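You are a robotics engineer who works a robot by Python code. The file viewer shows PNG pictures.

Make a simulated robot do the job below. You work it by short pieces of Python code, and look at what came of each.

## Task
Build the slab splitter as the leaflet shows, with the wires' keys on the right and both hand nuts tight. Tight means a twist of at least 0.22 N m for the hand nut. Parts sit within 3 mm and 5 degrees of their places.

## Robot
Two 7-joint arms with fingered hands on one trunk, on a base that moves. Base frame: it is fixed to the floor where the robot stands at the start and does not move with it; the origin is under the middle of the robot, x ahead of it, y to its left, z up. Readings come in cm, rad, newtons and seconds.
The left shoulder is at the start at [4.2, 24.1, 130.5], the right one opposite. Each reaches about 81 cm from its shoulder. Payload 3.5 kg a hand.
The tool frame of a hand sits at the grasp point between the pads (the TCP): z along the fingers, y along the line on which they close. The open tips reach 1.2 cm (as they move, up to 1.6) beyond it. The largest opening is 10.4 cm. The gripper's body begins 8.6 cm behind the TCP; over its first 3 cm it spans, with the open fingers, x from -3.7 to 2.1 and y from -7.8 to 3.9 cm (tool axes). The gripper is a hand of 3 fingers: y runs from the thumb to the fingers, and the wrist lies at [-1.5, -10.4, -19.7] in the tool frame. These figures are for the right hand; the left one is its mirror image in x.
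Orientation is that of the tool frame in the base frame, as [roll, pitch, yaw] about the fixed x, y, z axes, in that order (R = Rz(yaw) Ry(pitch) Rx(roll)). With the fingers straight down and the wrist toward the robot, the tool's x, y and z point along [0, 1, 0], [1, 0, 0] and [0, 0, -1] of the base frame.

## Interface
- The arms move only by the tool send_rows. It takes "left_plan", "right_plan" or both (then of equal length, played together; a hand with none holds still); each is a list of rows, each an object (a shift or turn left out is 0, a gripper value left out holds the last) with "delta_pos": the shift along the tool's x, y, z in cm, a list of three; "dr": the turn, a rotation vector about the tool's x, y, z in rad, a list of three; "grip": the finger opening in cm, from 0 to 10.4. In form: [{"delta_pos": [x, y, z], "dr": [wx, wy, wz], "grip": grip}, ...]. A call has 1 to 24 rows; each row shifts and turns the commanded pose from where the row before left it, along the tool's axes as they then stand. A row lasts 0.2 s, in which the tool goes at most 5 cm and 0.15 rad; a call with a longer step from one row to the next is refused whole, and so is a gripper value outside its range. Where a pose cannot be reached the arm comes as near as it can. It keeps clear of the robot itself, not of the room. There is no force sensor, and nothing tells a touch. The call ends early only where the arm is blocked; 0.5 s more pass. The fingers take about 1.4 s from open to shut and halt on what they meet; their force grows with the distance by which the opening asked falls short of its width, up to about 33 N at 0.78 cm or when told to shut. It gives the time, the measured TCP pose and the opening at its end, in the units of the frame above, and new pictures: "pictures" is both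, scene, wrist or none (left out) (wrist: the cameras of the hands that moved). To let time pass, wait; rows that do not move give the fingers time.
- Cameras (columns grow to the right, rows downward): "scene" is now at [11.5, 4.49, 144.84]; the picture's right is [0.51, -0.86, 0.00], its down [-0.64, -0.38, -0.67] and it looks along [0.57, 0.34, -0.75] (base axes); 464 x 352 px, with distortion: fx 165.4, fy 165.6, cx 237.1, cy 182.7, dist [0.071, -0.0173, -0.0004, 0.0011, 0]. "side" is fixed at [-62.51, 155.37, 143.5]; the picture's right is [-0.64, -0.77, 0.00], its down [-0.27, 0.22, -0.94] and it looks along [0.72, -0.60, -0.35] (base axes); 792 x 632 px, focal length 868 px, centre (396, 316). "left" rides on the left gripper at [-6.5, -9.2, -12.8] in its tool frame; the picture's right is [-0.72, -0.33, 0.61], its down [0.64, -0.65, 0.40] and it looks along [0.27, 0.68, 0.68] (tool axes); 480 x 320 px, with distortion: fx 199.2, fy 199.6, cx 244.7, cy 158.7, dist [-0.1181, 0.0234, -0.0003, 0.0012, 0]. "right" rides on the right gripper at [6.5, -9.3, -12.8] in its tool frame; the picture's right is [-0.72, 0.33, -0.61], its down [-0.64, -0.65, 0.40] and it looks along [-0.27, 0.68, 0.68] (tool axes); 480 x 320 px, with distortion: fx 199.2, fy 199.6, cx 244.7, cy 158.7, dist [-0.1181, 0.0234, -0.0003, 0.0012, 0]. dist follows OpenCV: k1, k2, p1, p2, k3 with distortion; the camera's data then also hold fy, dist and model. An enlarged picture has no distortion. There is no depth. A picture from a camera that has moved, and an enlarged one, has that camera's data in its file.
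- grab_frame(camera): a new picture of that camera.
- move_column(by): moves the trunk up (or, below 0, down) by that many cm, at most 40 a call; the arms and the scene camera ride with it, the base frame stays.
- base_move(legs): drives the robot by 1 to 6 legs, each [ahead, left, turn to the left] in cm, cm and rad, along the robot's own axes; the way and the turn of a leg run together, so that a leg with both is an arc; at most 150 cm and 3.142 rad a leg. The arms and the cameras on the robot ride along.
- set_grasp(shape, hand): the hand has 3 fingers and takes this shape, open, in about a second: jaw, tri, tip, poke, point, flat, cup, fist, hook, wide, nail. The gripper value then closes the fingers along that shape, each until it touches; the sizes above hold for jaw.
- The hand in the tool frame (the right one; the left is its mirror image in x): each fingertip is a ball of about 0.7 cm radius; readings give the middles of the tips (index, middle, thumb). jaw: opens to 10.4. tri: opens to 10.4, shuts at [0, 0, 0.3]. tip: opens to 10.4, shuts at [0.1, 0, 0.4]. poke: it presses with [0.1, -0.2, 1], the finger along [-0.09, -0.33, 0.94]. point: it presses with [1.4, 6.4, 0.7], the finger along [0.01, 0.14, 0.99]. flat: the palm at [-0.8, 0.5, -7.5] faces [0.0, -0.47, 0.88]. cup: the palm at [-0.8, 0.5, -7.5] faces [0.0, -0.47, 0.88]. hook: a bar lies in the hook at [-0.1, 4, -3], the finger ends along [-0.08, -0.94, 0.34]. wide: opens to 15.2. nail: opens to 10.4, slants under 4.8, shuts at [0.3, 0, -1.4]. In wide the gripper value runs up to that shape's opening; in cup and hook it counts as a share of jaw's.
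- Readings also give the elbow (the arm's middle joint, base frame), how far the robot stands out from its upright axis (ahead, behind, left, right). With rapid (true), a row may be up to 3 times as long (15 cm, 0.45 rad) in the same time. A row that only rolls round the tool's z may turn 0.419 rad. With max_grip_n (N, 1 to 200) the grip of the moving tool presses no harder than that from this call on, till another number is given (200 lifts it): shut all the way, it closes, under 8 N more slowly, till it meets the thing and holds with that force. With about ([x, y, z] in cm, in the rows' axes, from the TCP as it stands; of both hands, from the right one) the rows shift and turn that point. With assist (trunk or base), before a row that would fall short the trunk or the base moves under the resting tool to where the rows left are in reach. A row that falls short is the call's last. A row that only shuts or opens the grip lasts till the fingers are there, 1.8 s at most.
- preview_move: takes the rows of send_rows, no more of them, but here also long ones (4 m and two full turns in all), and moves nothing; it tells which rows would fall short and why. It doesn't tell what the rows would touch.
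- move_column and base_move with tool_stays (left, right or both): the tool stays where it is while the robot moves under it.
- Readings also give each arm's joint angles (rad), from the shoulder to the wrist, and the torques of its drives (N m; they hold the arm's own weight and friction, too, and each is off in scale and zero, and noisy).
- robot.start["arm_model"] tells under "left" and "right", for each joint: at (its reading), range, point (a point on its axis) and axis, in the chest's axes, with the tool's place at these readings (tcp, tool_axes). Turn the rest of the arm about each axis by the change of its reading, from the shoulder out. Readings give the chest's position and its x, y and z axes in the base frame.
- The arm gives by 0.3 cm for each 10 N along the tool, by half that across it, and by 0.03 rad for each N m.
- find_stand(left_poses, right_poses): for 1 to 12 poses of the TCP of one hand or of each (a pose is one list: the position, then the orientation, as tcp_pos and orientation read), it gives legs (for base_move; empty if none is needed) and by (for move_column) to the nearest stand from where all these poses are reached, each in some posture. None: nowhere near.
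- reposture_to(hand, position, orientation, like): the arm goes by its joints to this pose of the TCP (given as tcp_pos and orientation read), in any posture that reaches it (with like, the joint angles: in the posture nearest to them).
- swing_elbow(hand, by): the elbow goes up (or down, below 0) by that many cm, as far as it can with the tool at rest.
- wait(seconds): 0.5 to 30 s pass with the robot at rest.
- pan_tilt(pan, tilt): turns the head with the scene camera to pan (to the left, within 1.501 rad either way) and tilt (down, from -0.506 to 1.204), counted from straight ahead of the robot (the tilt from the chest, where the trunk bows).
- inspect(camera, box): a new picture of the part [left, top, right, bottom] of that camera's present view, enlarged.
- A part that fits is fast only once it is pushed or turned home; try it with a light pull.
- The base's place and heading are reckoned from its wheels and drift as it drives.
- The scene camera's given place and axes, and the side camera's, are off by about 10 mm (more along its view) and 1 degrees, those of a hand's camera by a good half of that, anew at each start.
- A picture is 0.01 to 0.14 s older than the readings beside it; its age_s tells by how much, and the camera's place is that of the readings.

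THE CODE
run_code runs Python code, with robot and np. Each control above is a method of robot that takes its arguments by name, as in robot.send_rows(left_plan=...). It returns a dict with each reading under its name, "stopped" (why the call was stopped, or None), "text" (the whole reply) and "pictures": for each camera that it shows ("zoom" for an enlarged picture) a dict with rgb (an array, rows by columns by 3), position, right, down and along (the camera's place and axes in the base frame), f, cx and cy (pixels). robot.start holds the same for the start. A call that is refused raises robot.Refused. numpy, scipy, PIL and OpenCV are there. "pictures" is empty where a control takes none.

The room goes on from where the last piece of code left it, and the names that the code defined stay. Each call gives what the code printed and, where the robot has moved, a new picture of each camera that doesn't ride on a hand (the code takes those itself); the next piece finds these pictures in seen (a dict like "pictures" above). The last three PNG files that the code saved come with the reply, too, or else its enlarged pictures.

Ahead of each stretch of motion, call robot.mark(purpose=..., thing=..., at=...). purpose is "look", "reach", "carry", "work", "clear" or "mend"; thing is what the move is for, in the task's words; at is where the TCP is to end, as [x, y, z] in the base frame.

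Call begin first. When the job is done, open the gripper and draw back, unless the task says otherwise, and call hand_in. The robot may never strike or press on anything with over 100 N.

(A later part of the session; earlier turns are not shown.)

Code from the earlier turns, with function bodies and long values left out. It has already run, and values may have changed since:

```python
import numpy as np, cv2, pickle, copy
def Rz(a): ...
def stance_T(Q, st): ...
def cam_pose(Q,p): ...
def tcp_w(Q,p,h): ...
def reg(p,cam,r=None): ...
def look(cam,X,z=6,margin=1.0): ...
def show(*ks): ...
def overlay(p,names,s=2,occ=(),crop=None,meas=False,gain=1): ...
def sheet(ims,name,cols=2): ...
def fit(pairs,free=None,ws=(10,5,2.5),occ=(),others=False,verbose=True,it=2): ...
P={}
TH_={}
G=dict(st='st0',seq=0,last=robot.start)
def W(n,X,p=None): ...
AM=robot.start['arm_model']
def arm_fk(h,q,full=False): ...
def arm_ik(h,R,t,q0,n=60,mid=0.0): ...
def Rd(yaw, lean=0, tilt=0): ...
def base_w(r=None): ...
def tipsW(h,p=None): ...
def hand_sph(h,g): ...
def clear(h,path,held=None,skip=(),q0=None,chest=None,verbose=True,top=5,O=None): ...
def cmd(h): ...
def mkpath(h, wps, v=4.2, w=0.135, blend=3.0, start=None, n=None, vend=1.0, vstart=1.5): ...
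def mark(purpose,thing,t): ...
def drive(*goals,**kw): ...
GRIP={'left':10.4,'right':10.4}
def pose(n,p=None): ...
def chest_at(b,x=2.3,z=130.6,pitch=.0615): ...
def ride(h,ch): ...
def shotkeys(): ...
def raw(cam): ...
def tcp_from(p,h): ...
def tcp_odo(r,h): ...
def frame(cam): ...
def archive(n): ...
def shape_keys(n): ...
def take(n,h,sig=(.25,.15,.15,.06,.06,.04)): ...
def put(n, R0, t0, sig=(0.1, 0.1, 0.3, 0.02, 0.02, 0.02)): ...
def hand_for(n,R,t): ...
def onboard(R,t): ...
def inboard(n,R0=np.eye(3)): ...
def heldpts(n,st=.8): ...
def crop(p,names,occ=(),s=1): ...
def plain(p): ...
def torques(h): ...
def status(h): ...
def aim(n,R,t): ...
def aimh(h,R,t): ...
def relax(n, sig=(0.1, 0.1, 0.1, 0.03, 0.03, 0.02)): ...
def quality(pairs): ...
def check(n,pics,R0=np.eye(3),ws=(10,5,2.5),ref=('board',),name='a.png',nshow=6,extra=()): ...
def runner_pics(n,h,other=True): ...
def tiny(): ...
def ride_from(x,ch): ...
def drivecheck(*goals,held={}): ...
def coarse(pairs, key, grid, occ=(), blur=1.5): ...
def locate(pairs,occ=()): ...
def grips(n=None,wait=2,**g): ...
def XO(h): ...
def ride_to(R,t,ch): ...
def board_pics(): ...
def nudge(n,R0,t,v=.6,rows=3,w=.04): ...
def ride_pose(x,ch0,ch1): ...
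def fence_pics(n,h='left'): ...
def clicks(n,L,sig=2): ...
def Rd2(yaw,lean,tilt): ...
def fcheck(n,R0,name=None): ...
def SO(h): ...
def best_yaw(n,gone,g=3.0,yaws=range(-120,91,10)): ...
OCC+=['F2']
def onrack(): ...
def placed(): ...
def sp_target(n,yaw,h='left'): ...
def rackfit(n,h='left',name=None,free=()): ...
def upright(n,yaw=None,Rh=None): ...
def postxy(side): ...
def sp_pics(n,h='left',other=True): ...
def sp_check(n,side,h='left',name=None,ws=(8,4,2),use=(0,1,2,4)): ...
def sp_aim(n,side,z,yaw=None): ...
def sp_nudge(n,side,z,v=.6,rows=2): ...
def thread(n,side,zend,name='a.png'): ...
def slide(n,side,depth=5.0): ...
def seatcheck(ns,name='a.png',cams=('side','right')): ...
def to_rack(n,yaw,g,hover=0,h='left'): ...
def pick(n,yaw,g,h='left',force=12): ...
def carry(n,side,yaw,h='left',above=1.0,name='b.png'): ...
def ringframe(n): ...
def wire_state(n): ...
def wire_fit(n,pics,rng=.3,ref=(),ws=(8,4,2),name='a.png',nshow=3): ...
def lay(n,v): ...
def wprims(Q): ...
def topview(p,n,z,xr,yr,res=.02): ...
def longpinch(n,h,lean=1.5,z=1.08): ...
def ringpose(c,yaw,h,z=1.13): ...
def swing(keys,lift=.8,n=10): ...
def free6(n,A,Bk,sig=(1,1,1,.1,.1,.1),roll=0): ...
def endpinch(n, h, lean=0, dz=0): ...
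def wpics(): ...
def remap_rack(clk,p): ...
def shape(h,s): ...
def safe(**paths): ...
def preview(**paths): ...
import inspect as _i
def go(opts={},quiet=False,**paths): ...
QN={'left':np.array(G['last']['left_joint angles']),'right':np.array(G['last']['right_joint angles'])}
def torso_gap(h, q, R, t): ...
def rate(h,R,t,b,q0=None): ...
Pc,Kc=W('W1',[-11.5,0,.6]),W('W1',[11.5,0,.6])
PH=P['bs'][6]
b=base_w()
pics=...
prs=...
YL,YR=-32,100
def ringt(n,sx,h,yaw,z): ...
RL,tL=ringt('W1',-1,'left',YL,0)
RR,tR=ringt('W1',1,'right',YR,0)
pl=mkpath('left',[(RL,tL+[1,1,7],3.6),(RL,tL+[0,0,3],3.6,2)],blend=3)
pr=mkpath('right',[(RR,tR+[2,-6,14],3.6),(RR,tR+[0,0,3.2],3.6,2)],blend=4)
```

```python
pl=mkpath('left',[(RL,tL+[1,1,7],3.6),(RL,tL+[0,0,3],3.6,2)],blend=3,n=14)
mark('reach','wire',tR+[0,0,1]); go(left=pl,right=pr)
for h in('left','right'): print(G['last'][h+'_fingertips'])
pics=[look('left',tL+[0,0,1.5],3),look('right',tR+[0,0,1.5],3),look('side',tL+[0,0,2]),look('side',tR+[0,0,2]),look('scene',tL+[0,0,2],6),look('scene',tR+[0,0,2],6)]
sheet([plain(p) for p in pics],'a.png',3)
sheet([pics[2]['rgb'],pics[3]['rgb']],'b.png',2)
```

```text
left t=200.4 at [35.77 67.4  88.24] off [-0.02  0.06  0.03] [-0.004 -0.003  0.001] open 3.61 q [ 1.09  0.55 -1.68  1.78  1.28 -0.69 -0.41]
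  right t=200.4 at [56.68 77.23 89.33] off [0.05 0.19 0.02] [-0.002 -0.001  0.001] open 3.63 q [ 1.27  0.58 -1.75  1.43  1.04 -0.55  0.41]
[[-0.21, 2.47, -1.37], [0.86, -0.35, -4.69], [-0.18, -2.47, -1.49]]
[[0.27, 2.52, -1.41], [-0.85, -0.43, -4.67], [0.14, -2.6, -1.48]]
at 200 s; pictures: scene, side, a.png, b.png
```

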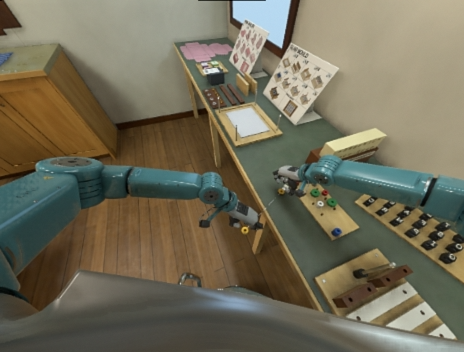

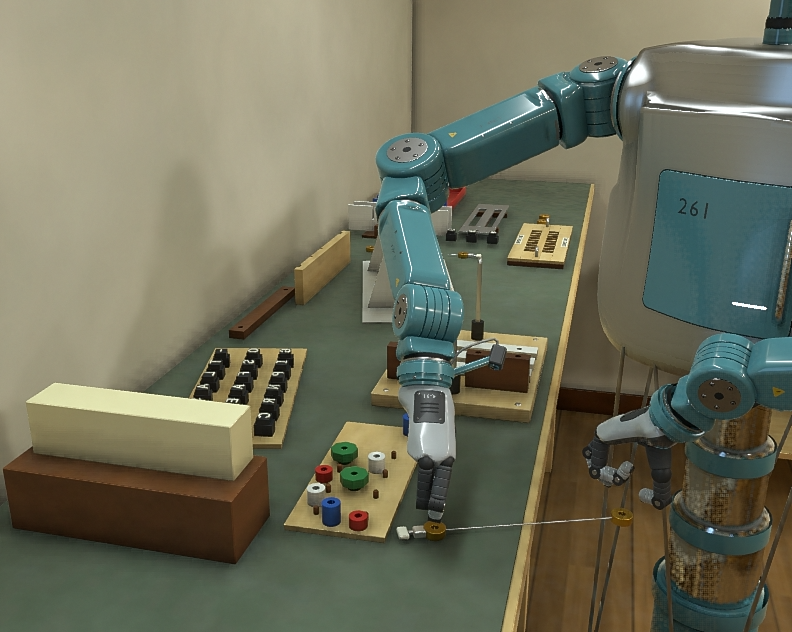

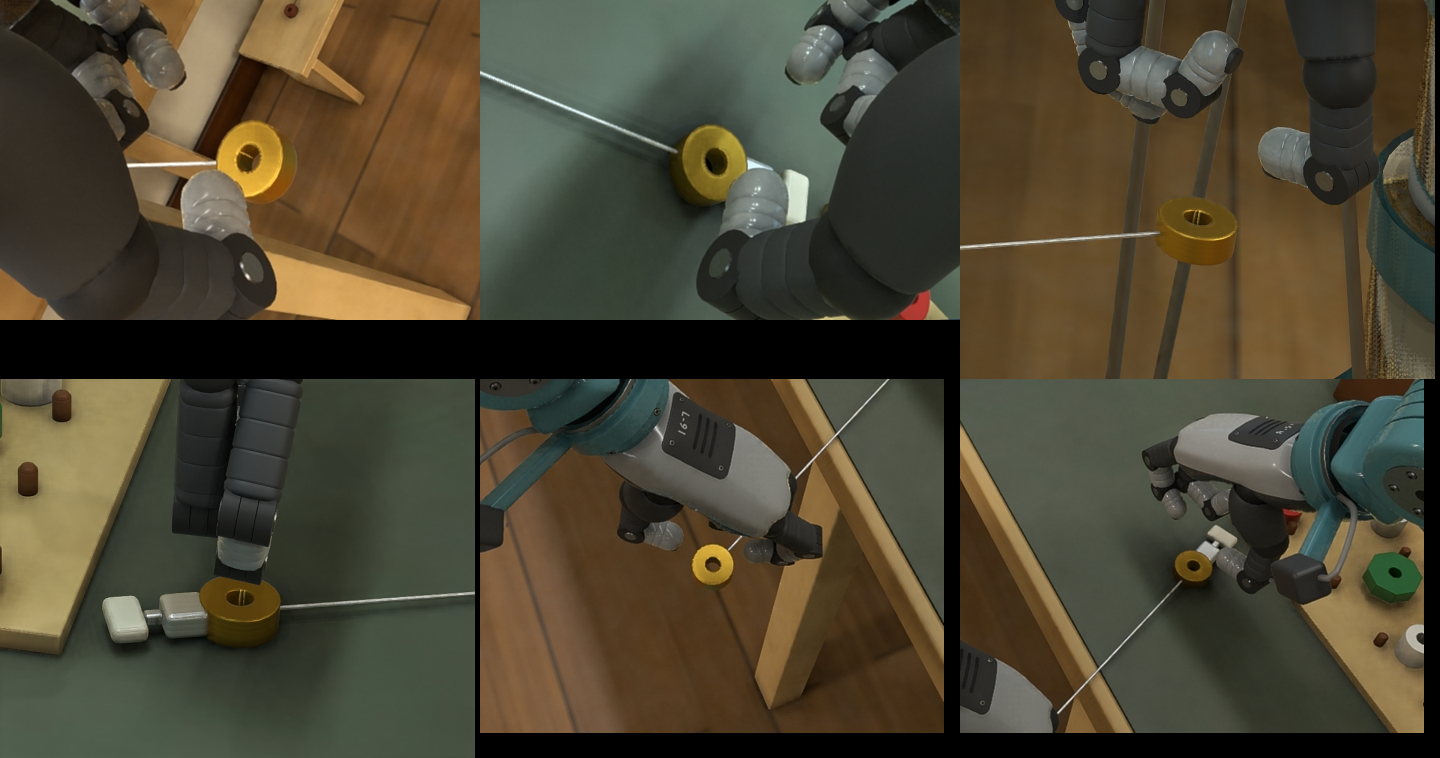

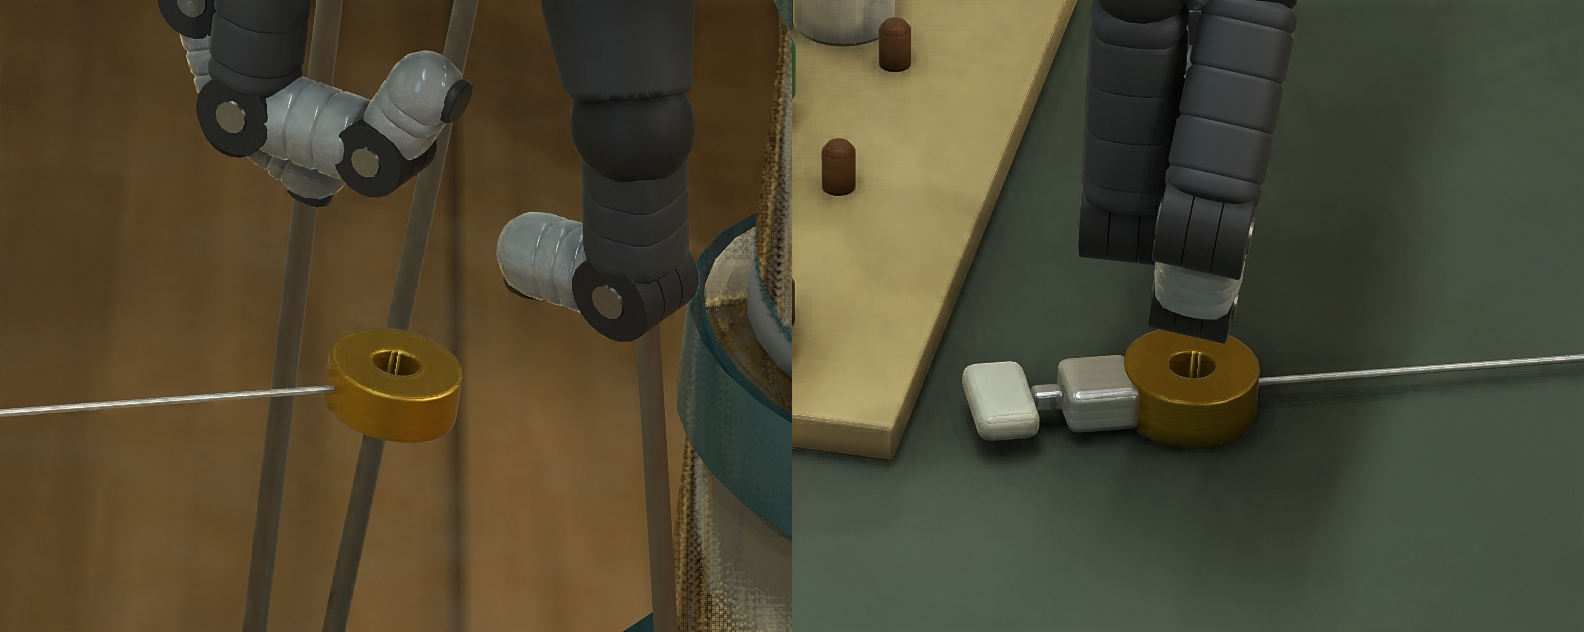

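```python
pics2=pics[:4]+[look('right',W('W1',[2,0,0]),1.6),look('left',W('W1',[-6,0,0]),1.6)]+pics[4:6]
prs=[('W1',p) for p in pics2]
fit(prs,shotkeys()[1:],ws=(12,6,3),occ=['W1'],verbose=False); quality(prs)
fit(prs,shotkeys()[1:]+[TH_['W1']['k']],ws=(4,2),occ=['W1'],verbose=False); quality(prs); wire_state('W1')
def ring_in_hand(n,sx,h):
    R,t=tcp_w(P,frame(h),h); c=R.T@(W(n,[11.5*sx,0,.5])-t); tp=np.array(G['last'][h+'_fingertips']); print('  ',h,'ring',c.round(2),'tips mid',((tp[0]+tp[2])/2).round(2),'open',G['last'][h+'_opening'],'TCPw',t.round(2),'cmd',cmd(h)[1].round(2)); return c
ring_in_hand('W1',-1,'left'); ring_in_hand('W1',1,'right'); show(*shotkeys()[1:]); print(P['tab'])
sheet([crop(p,['W1'],['W1']) for p in pics2[:6]],'a.png',3)
```

```text
fit W1/le 68:0.44 W1/ri 80:0.29 W1/si 88:0.47 W1/si 75:0.56 W1/ri 104:0.20 W1/le 68:0.22 W1/sc 100:0.43 W1/sc 104:0.19
  fit W1/le 69:0.42 W1/ri 80:0.27 W1/si 87:0.42 W1/si 75:0.45 W1/ri 103:0.18 W1/le 68:0.19 W1/sc 99:0.31 W1/sc 103:0.16
  W1 plain [35.79 67.3  85.19] keyed [56.66 76.93 86.05] pitch 2.1 roll -1.4 yaw 24.8 k [ 0.055  0.077  0.104 -0.025  0.005 -0.004]
   left ring [-0.04  0.08  2.51] tips mid [-0.2   0.   -1.43] open 3.61 TCPw [35.72 67.39 88.2 ] cmd [35.79 67.34 88.21]
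   right ring [-0.03 -0.26  2.81] tips mid [ 0.2  -0.04 -1.44] open 3.63 TCPw [56.56 77.19 89.36] cmd [56.63 77.04 89.31]
nscene97 [-0.016 -0.088  0.019 -0.003 -0.    -0.   ] +- [0.074 0.079 0.079 0.001 0.001 0.001]
nleft97 [-0.043 -0.01  -0.028 -0.     0.001  0.   ] +- [0.053 0.052 0.066 0.002 0.002 0.002]
nright97 [-0.096 -0.05   0.033 -0.     0.     0.002] +- [0.045 0.066 0.071 0.002 0.002 0.002]
[85.999]
at 200 s; pictures: a.png
```

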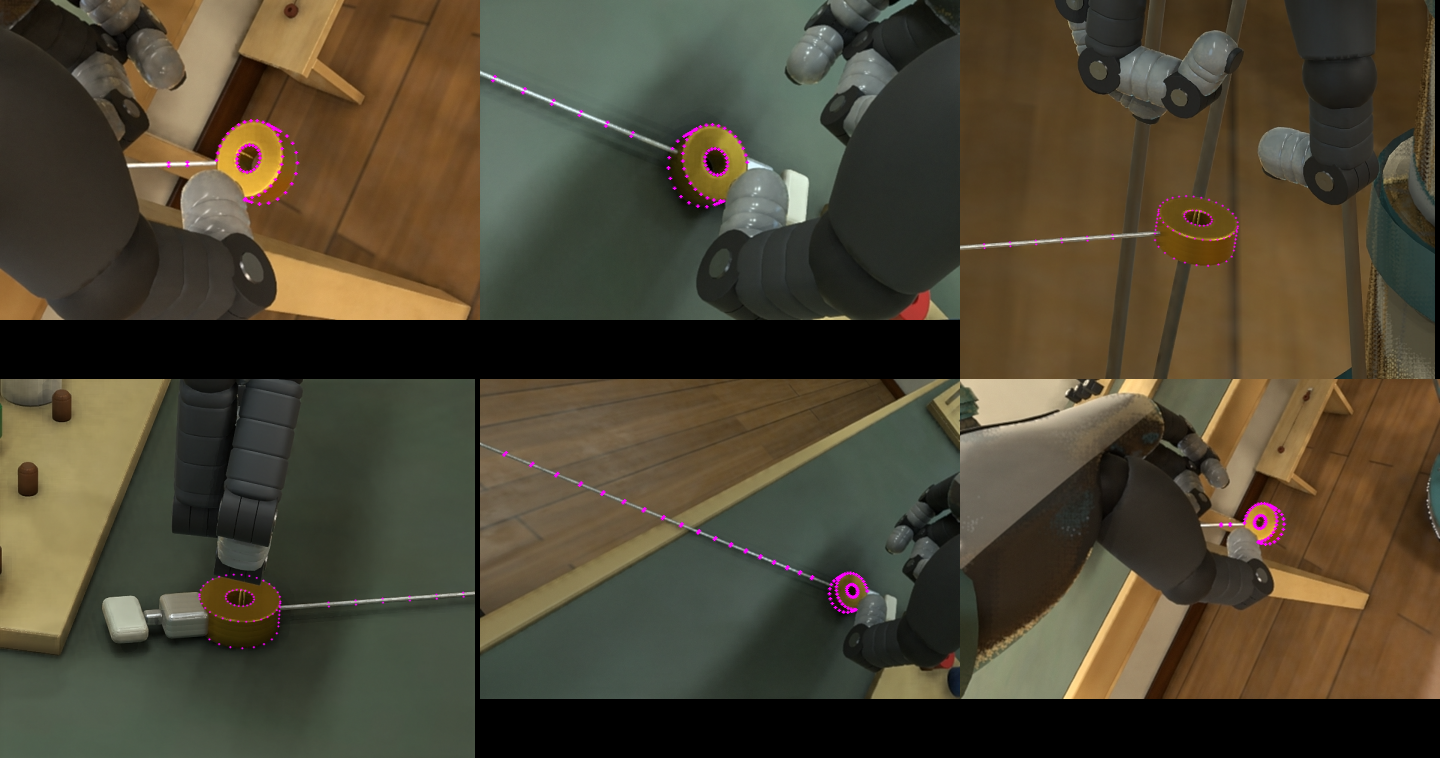

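```python
NO={'left':np.array([-.2,0,-1.43]),'right':np.array([.2,-.03,-1.43])}
cP=W('W1',[-11.5,0,.47]); cK=W('W1',[11.5,0,.5]); cK[2]=P['tab'][0]+.76
Rl,tl=aimh('left',RL,cP-RL@NO['left']); Rr,tr=aimh('right',RR,cK-RR@NO['right'])
pl=mkpath('left',[(Rl,tl+[0,0,2.2]),(Rl,tl)],v=1.3,blend=1,n=5); pr=mkpath('right',[(Rr,tr+[0,0,2.2]),(Rr,tr)],v=1.3,blend=1,n=5)
if safe(left=pl,right=pr): go(left=pl,right=pr)
for h in('left','right'): print(G['last'][h+'_fingertips'],torques(h))
def wpics(n): 
    a,k=W(n,[-11.5,0,.5]),W(n,[11.5,0,.5]); return [look('left',a,3),look('right',k,3),look('side',a),look('side',k),look('scene',a,6),look('scene',k,6)]
pics=wpics('W1')
sheet([plain(p) for p in pics],'a.png',3); sheet([pics[2]['rgb'],pics[3]['rgb']],'b.png',2)
```

```text
left t=201.9 at [36.2  67.57 84.24] off [0.25 0.15 0.01] [ 0.002 -0.001  0.004] open 3.62 q [ 1.03  0.5  -1.7   1.66  1.27 -0.64 -0.48]
  right t=201.9 at [56.92 76.88 85.27] off [ 0.02  0.03 -0.01] [-0.002 -0.002  0.004] open 3.63 q [ 1.21  0.53 -1.78  1.33  1.02 -0.46  0.4 ]
[[-0.21, 2.47, -1.37], [0.86, -0.35, -4.69], [-0.08, -2.6, -1.51]] [ 9.89 -0.08  4.18  3.01  0.12  0.52  0.03]
[[0.27, 2.52, -1.41], [-0.85, -0.43, -4.67], [0.14, -2.6, -1.48]] [15.4   0.45  4.85  0.97 -0.2   0.37  0.02]
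at 202 s; pictures: scene, side, a.png, b.png
```

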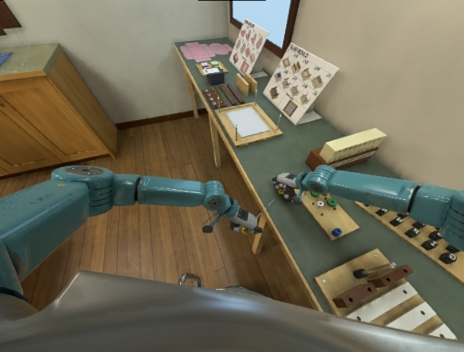

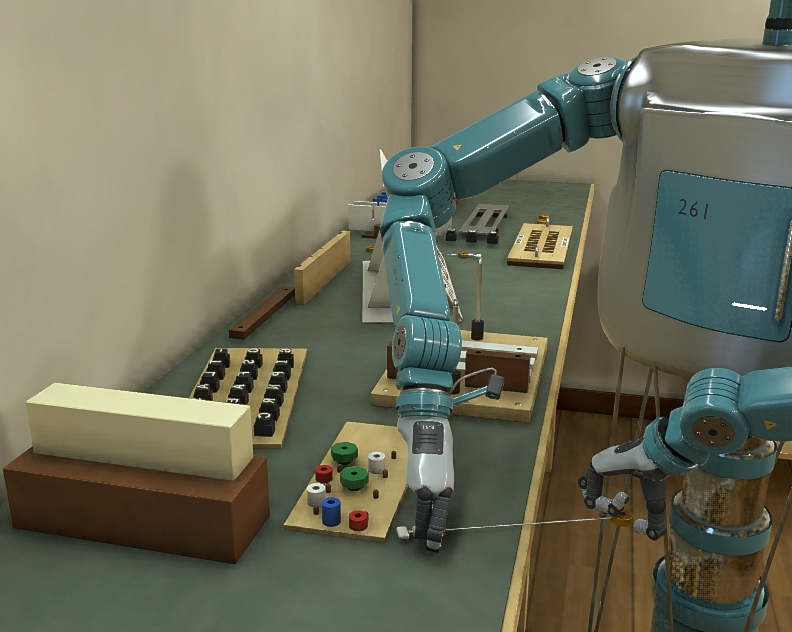

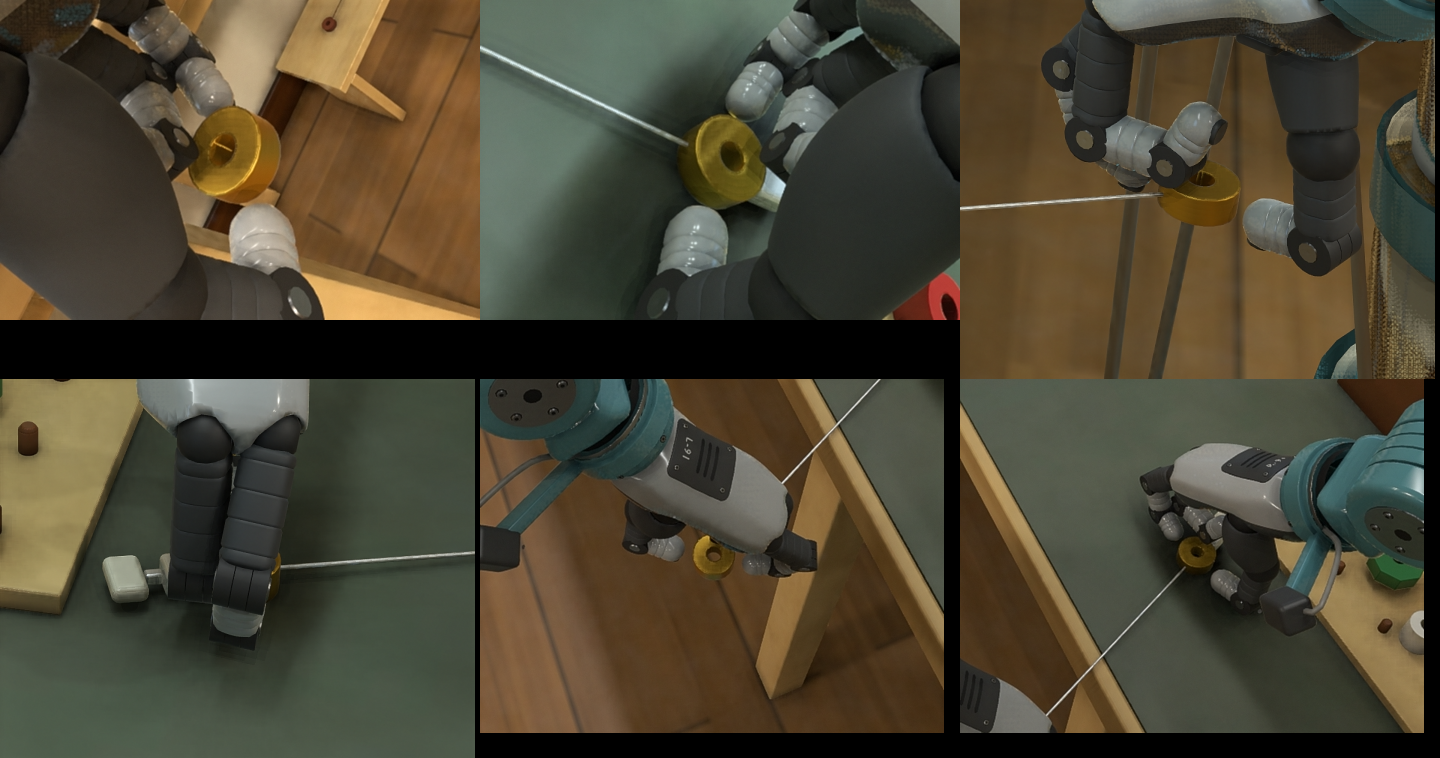

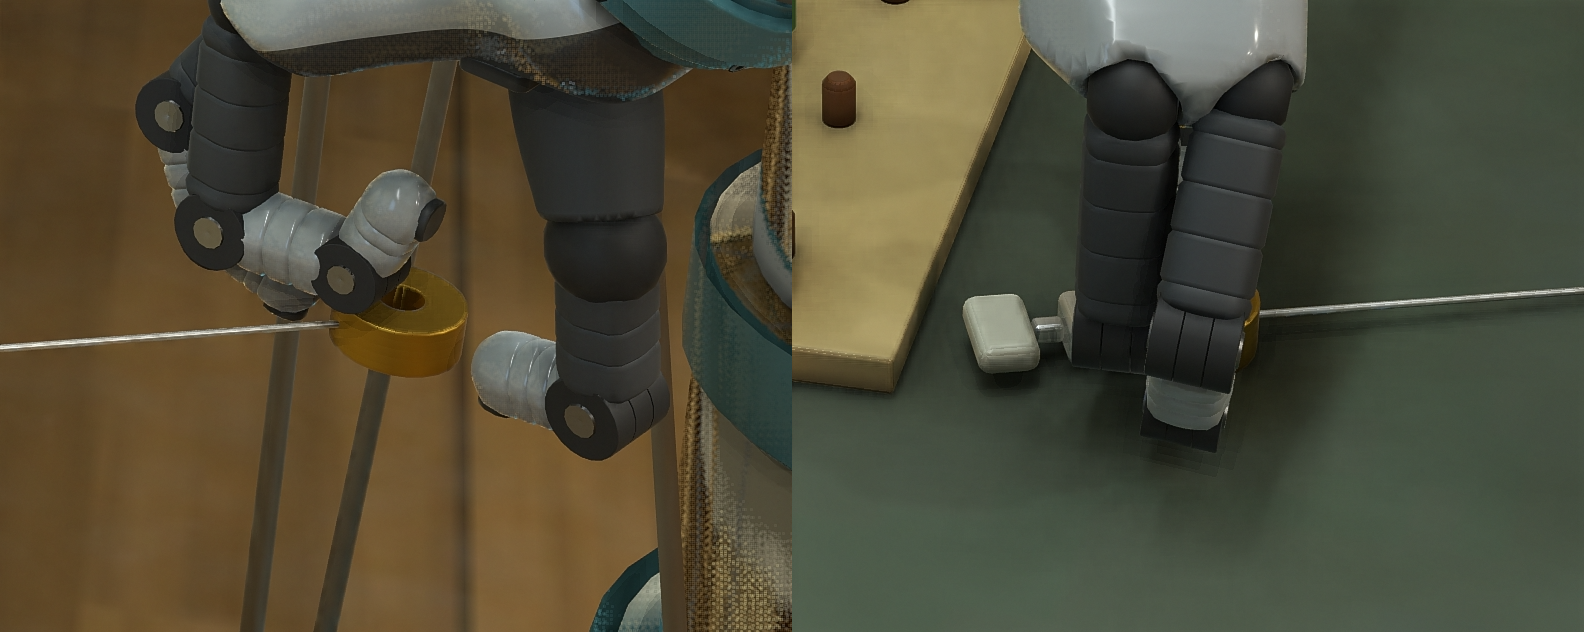

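```python
A,K=wire_state('W1'); free6('W1',A,K,(.3,.3,.3,.3,.05,.03))
k=TH_['W1']['k']; prs=[('W1',p) for p in pics]
coarse(prs,k,{3:(.3,13),4:(.03,7),2:(.3,7)},['W1'],blur=1.5)
fit(prs,shotkeys()[1:]+[k],ws=(10,5,2.5),occ=['W1'],verbose=False); quality(prs); wire_state('W1')
ring_in_hand('W1',-1,'left'); ring_in_hand('W1',1,'right'); show(*shotkeys()[1:])
sheet([crop(p,['W1'],['W1']) for p in pics],'a.png',3)
```

```text
W1 plain [35.79 67.3  85.19] keyed [56.66 76.93 86.05] pitch 2.1 roll -1.4 yaw 24.8 k [ 0.055  0.077  0.104 -0.025  0.005 -0.004]
  fit W1/le 72:0.51 W1/ri 80:0.26 W1/si 38:0.60 W1/si 19:0.52 W1/sc 92:0.34 W1/sc 106:0.24
  W1 plain [35.77 67.31 85.54] keyed [56.63 76.98 86.03] pitch 1.2 roll -1.6 yaw 24.9 k [-0.024  0.031  0.168 -0.028  0.016  0.002]
   left ring [-0.33 -0.19 -1.73] tips mid [-0.14 -0.06 -1.44] open 3.62 TCPw [36.09 67.51 84.31] cmd [35.95 67.42 84.23]
   right ring [ 0.14  0.02 -1.25] tips mid [ 0.2  -0.04 -1.44] open 3.63 TCPw [56.76 76.99 85.28] cmd [56.89 76.85 85.28]
nscene98 [ 0.04  -0.001 -0.058 -0.002  0.001 -0.002] +- [0.075 0.08  0.081 0.001 0.001 0.002]
nleft98 [-0.111 -0.054  0.072 -0.     0.    -0.   ] +- [0.052 0.051 0.057 0.002 0.002 0.002]
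nright98 [-0.135  0.099  0.011  0.001  0.001  0.001] +- [0.041 0.067 0.064 0.002 0.002 0.002]
at 202 s; pictures: a.png
```

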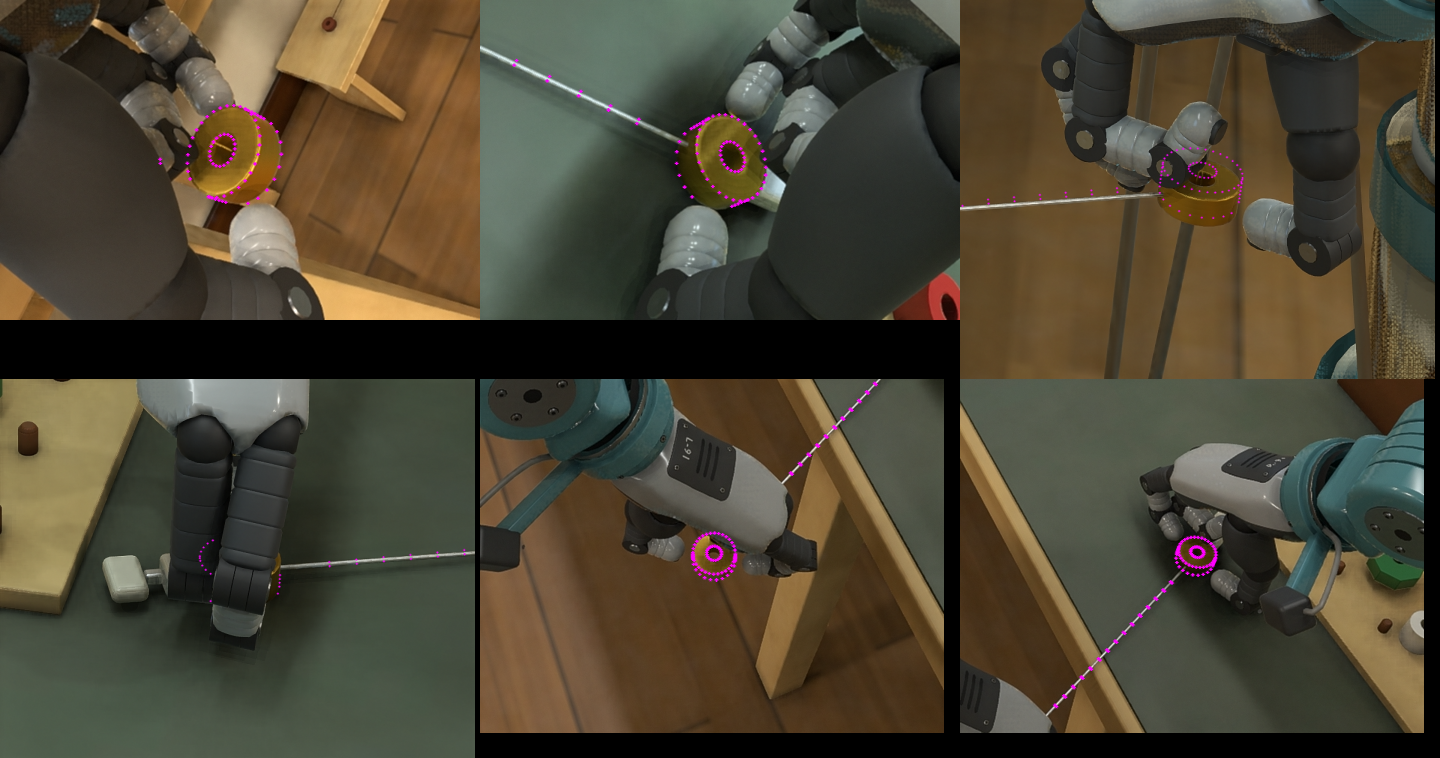

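```python
P[k][:]=0
for kk in shotkeys()[1:]: P[kk][:]=0
fit(prs,shotkeys()[1:],ws=(12,6,3),occ=['W1'],verbose=False); quality(prs)
fit(prs,shotkeys()[1:]+[k],ws=(3,2),occ=['W1'],verbose=False); quality(prs); wire_state('W1')
ring_in_hand('W1',-1,'left'); ring_in_hand('W1',1,'right'); show(*shotkeys()[1:])
sheet([crop(p,['W1'],['W1']) for p in pics],'a.png',3)
```

```text
fit W1/le 74:0.81 W1/ri 82:0.37 W1/si 75:0.53 W1/si 17:0.58 W1/sc 95:0.38 W1/sc 106:0.22
  fit W1/le 71:0.46 W1/ri 80:0.29 W1/si 73:0.33 W1/si 19:0.41 W1/sc 93:0.30 W1/sc 105:0.20
  W1 plain [35.79 67.3  85.18] keyed [56.65 76.95 86.06] pitch 2.2 roll -0.3 yaw 24.8 k [-0.007  0.014  0.004 -0.005 -0.001  0.001]
   left ring [-0.27 -0.08 -1.59] tips mid [-0.14 -0.06 -1.44] open 3.62 TCPw [35.97 67.5  84.09] cmd [35.95 67.42 84.23]
   right ring [ 0.13  0.04 -1.24] tips mid [ 0.2  -0.04 -1.44] open 3.63 TCPw [56.76 76.93 85.31] cmd [56.89 76.85 85.28]
nscene98 [-0.05  -0.118  0.046 -0.003 -0.     0.   ] +- [0.075 0.08  0.08  0.001 0.001 0.002]
nleft98 [-0.2   -0.064 -0.125 -0.001  0.002 -0.   ] +- [0.048 0.051 0.055 0.002 0.002 0.002]
nright98 [-0.131  0.035  0.042  0.001  0.001  0.001] +- [0.041 0.067 0.063 0.002 0.002 0.002]
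at 202 s; pictures: a.png
```

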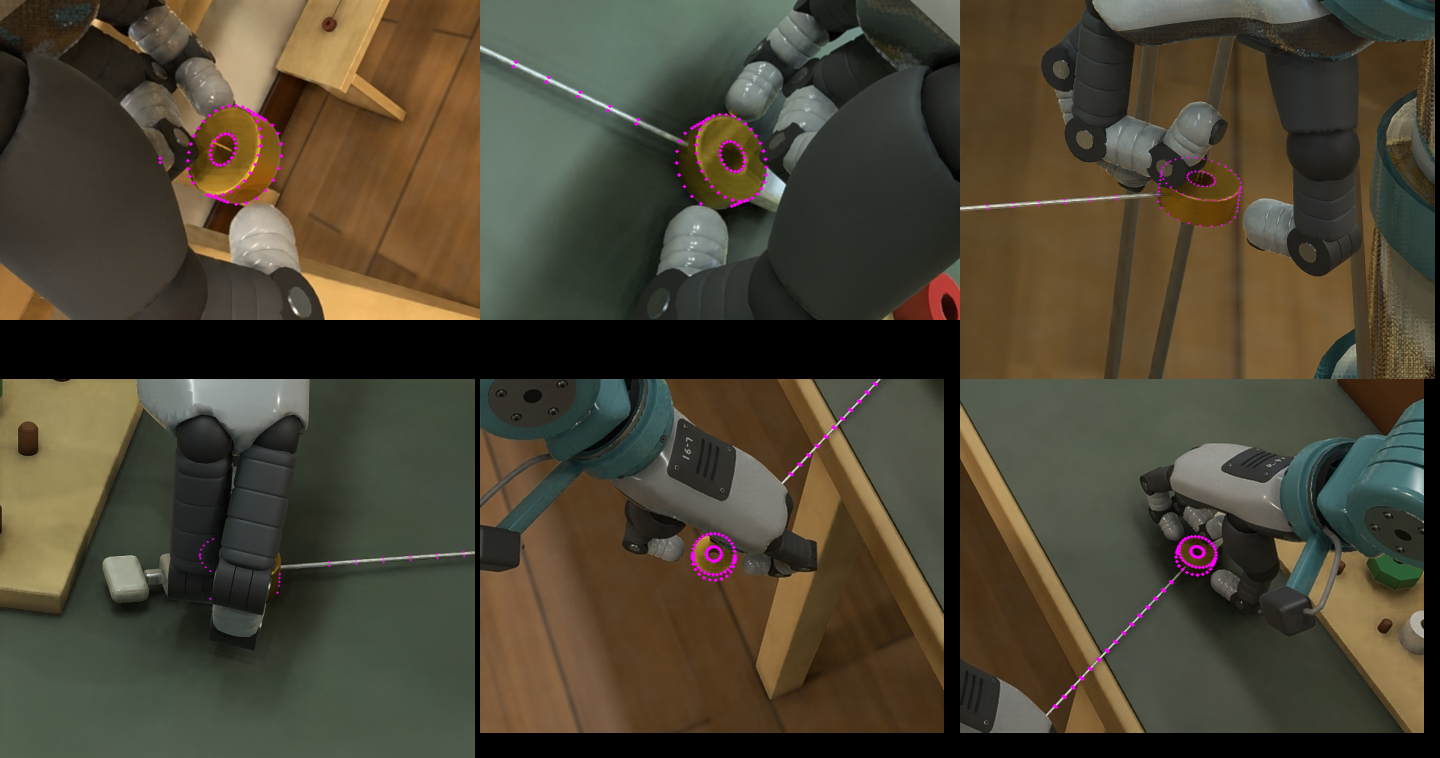

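```python
grips(5,wait=2,left=0)
o=G['last']['left_opening']
if 2.0<o<3.0: grips(5,wait=2,right=0)
pics=wpics('W1')
sheet([plain(p) for p in pics],'a.png',3); sheet([pics[2]['rgb'],pics[3]['rgb']],'b.png',2)
```

```text
grip left 1.95 [[-0.27, 1.72, -1.33], [0.92, -0.37, -5.62], [-0.28, -1.89, -1.54]] None
at 204 s; pictures: scene, side, a.png, b.png
```

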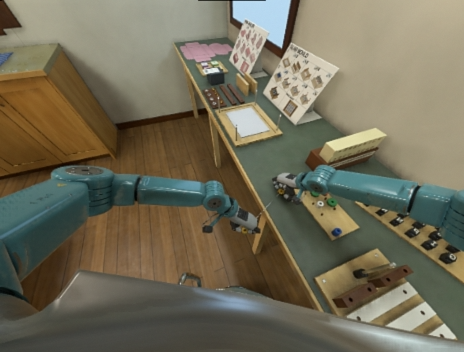

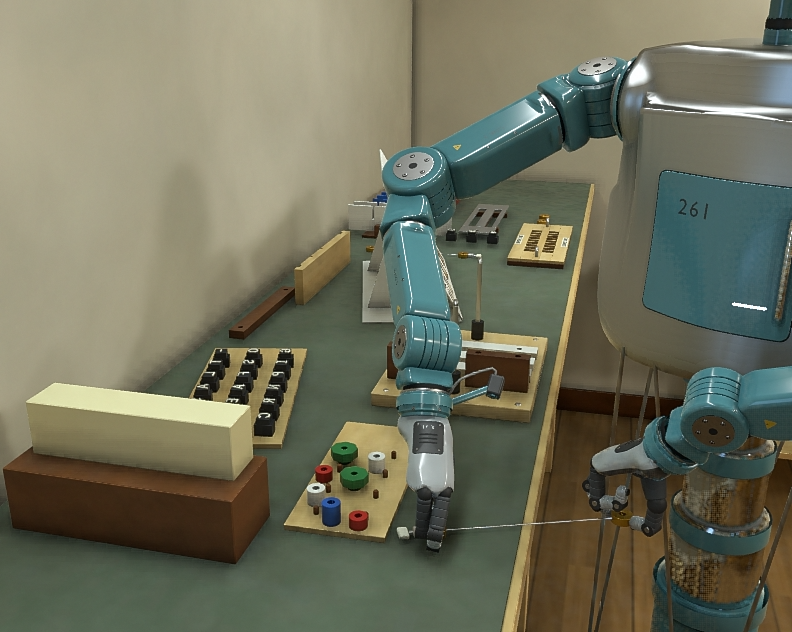

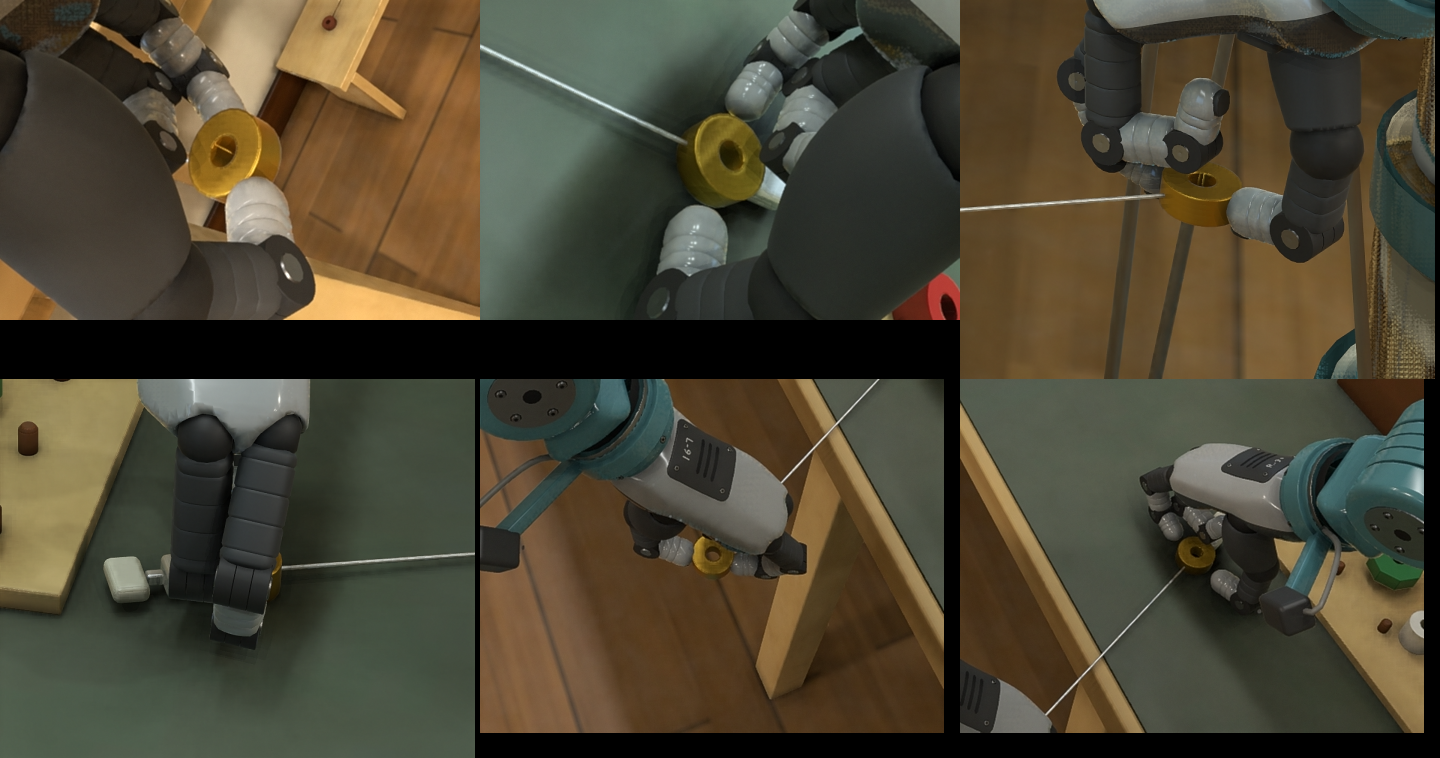

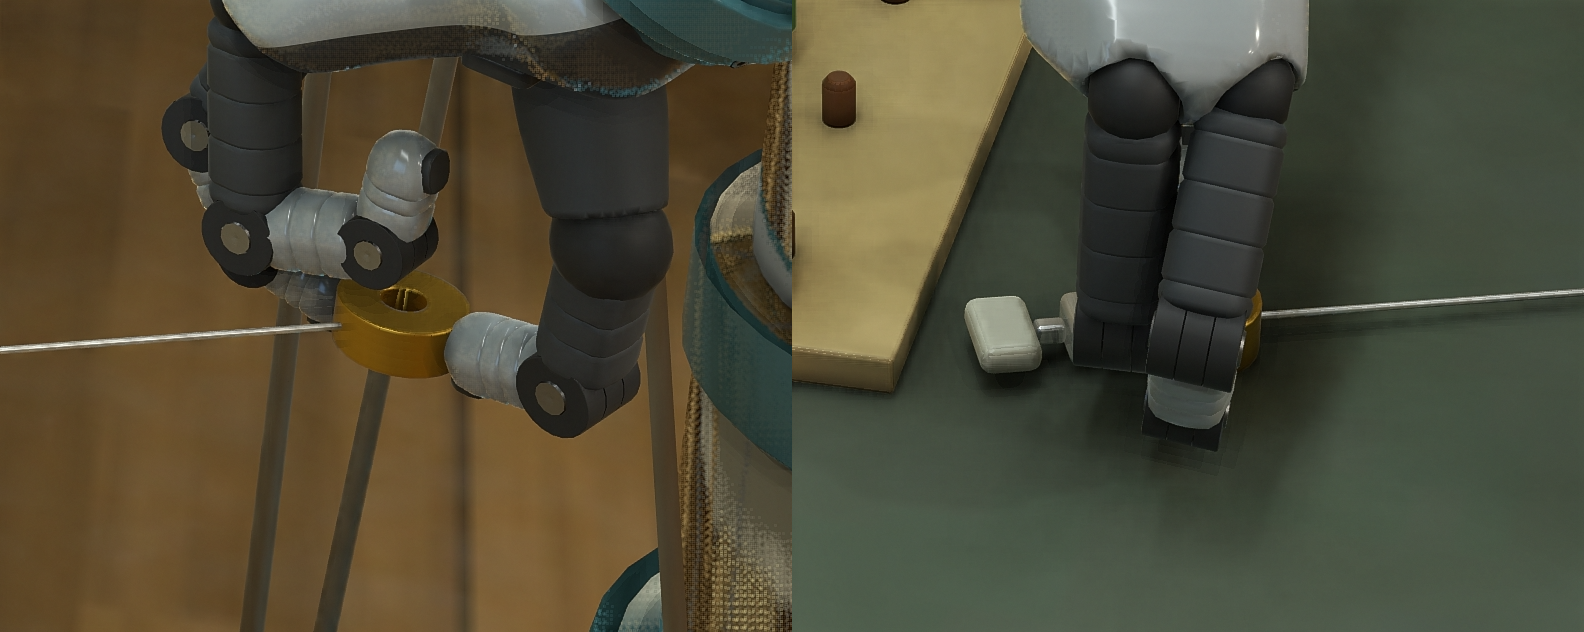

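```python
grips(5,wait=2,right=0); print(G['last']['left_opening'],G['last']['left_fingertips'])
pics=wpics('W1')
sheet([plain(p) for p in pics],'a.png',3)
A,K=wire_state('W1'); free6('W1',A,K,(.15,.15,.15,.1,.01,.01)); k=TH_['W1']['k']; prs=[('W1',p) for p in pics]
fit(prs,shotkeys()[1:],ws=(10,5),occ=['W1'],verbose=False); fit(prs,shotkeys()[1:]+[k],ws=(4,2),occ=['W1'],verbose=False); quality(prs); wire_state('W1')
ring_in_hand('W1',-1,'left'); ring_in_hand('W1',1,'right')
```

```text
grip right 1.92 [[0.38, 1.63, -1.27], [-0.84, -0.28, -5.49], [0.26, -1.96, -1.54]] None
1.96 [[-0.27, 1.72, -1.33], [0.86, -0.32, -5.68], [-0.22, -1.9, -1.49]]
  W1 plain [35.79 67.3  85.18] keyed [56.65 76.95 86.06] pitch 2.2 roll -0.3 yaw 24.8 k [-0.007  0.014  0.004 -0.005 -0.001  0.001]
  fit W1/le 52:0.26 W1/ri 42:0.50 W1/si 71:0.30 W1/si 23:0.75 W1/sc 77:0.36 W1/sc 87:0.27
  W1 plain [35.74 67.36 85.21] keyed [56.65 76.91 86.05] pitch 2.1 roll 0.2 yaw 24.6 k [-0.021  0.007  0.011  0.003  0.001 -0.005]
   left ring [-0.21 -0.12 -1.52] tips mid [-0.24 -0.09 -1.41] open 1.96 TCPw [35.94 67.47 84.19] cmd [35.95 67.42 84.23]
   right ring [ 0.19  0.08 -1.08] tips mid [ 0.32 -0.17 -1.4 ] open 1.92 TCPw [56.84 76.85 85.47] cmd [56.89 76.85 85.28]
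at 206 s; pictures: scene, side, a.png
```

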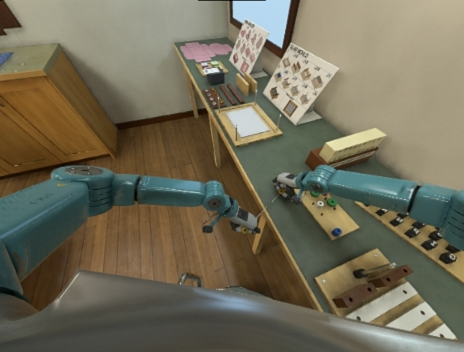

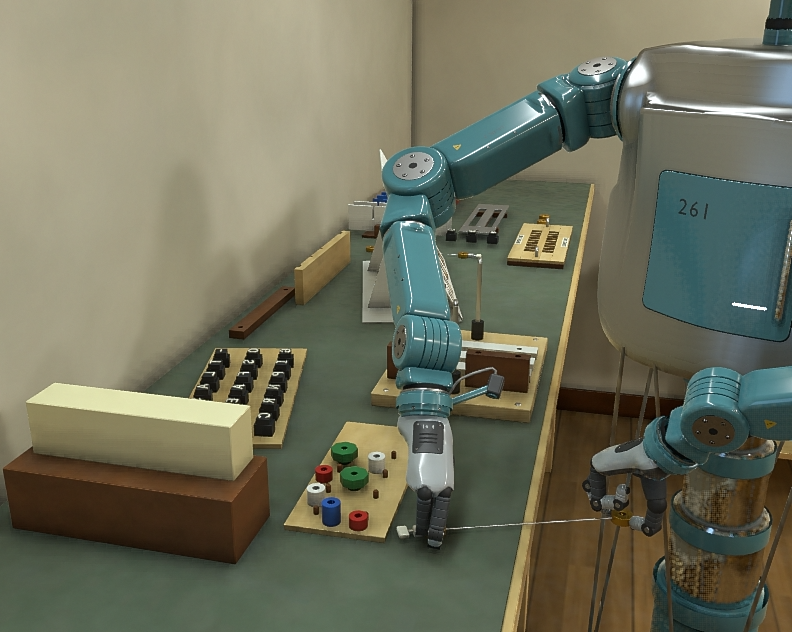

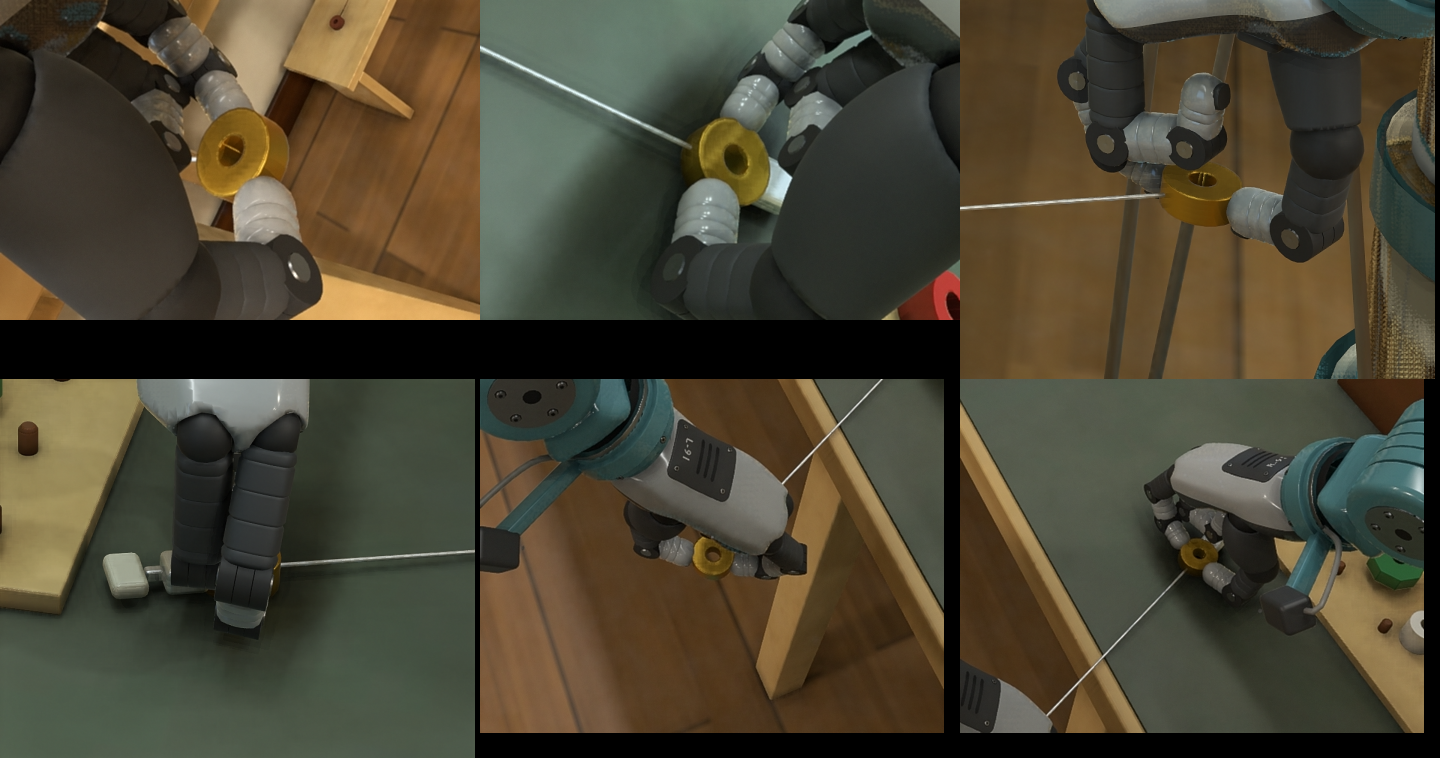

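```python
src7='''
def bipath(R0,t0,wps,**kw):
    # a frame (R0,t0) rides with both hands; wps move it
    pa=mkpath('left',wps,start=(R0,np.array(t0,float),0),**kw); out={}
    for h in('left','right'):
        R,t=cmd(h); out[h]=[(Q@R0.T@R,Q@R0.T@(t-t0)+x,GRIP[h]) for Q,x,_ in pa]
    return out
def hpose(h): return tcp_w(P,frame(h),h)
def wire_follow(n,sig=(.15,.15,.2,.15,.012,.012)):
    # new guess from the rings' places in the hands
    a=hpose('left'); b=hpose('right'); A=a[0]@G['rl']+a[1]; K=b[0]@G['rr']+b[1]; free6(n,A,K,sig,G.get('roll',0))
def wire_keep(n):
    a=hpose('left'); b=hpose('right'); G['rl']=a[0].T@(W(n,[-11.5,0,0])-a[1]); G['rr']=b[0].T@(W(n,[11.5,0,0])-b[1]); G['roll']=np.arcsin(pose(n)[0][2,1])
    print('  in hands',G['rl'].round(2),G['rr'].round(2),'open',G['last']['left_opening'],G['last']['right_opening'])
def wire_see(n,pics,ref=(),name='a.png',ws=(10,5)):
    k=TH_[n]['k']; prs=[(n,p) for p in pics]; occ=['board']+placed()+[n]; pr=[(m,p) for m in ref for p in pics if p['cam']!='side']
    if pr:
        fit(pr,shotkeys()[1:],ws=(8,4),occ=occ,verbose=False)
    fit(prs+pr,shotkeys()[1:]+[k],ws=ws+(3,2),occ=occ,verbose=False); quality(prs); wire_state(n); wire_keep(n)
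    if name: sheet([crop(p,[n]+list(ref[:1]),occ) for p in pics[:6]],name,3)
'''
exec(src7); open('sp.py','a').write(src7)
wire_keep('W1')
Rw,tw=pose('W1'); yaw=np.arctan2(Rw[1,0],Rw[0,0])
# level the wire by height only (rings may pivot in the pinches)
pl=mkpath('left',[(None,cmd('left')[1]+[0,0,2.85])],v=.9,vstart=.6,n=4); pr=mkpath('right',[(None,cmd('right')[1]+[0,0,2.0])],v=.9,vstart=.6,n=len(pl))
bp=bipath(Rw,tw,[(Rz(yaw),tw+[0,0,2.4])],v=.9,vstart=.6,n=4)
mark('carry','wire',bp['right'][-1][1]); go(**bp)
wire_follow('W1'); pics=wpics('W1'); wire_see('W1',pics)
for h in('left','right'): print(G['last'][h+'_fingertips'])
```

```text
in hands [-0.19 -0.11 -1.02] [ 0.17  0.09 -0.58] open 1.96 1.92
  left t=206.9 at [35.88 67.56 87.11] off [-0.03  0.16  0.07] [-0.003 -0.001  0.001] open 1.95 q [ 1.08  0.52 -1.68  1.72  1.32 -0.72 -0.44]
  right t=206.9 at [56.91 77.09 87.24] off [ 0.03  0.25 -0.01] [ 0.006 -0.007  0.002] open 1.92 q [ 1.25  0.56 -1.78  1.36  1.12 -0.49  0.35]
  fit W1/le 51:0.26 W1/ri 59:0.29 W1/si 68:0.37 W1/si 23:0.33 W1/sc 74:0.31 W1/sc 82:0.18
  W1 plain [35.73 67.4  88.07] keyed [56.63 76.99 87.89] pitch -0.4 roll 0.3 yaw 24.7 k [-0.044 -0.113 -0.002  0.002 -0.006 -0.001]
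  in hands [-0.16 -0.1  -0.99] [ 0.12 -0.09 -0.61] open 1.95 1.92
[[-0.29, 1.7, -1.32], [0.86, -0.32, -5.68], [-0.2, -1.82, -1.47]]
[[0.38, 1.63, -1.27], [-0.93, -0.32, -5.68], [0.26, -1.96, -1.54]]
at 207 s; pictures: scene, side, a.png
```

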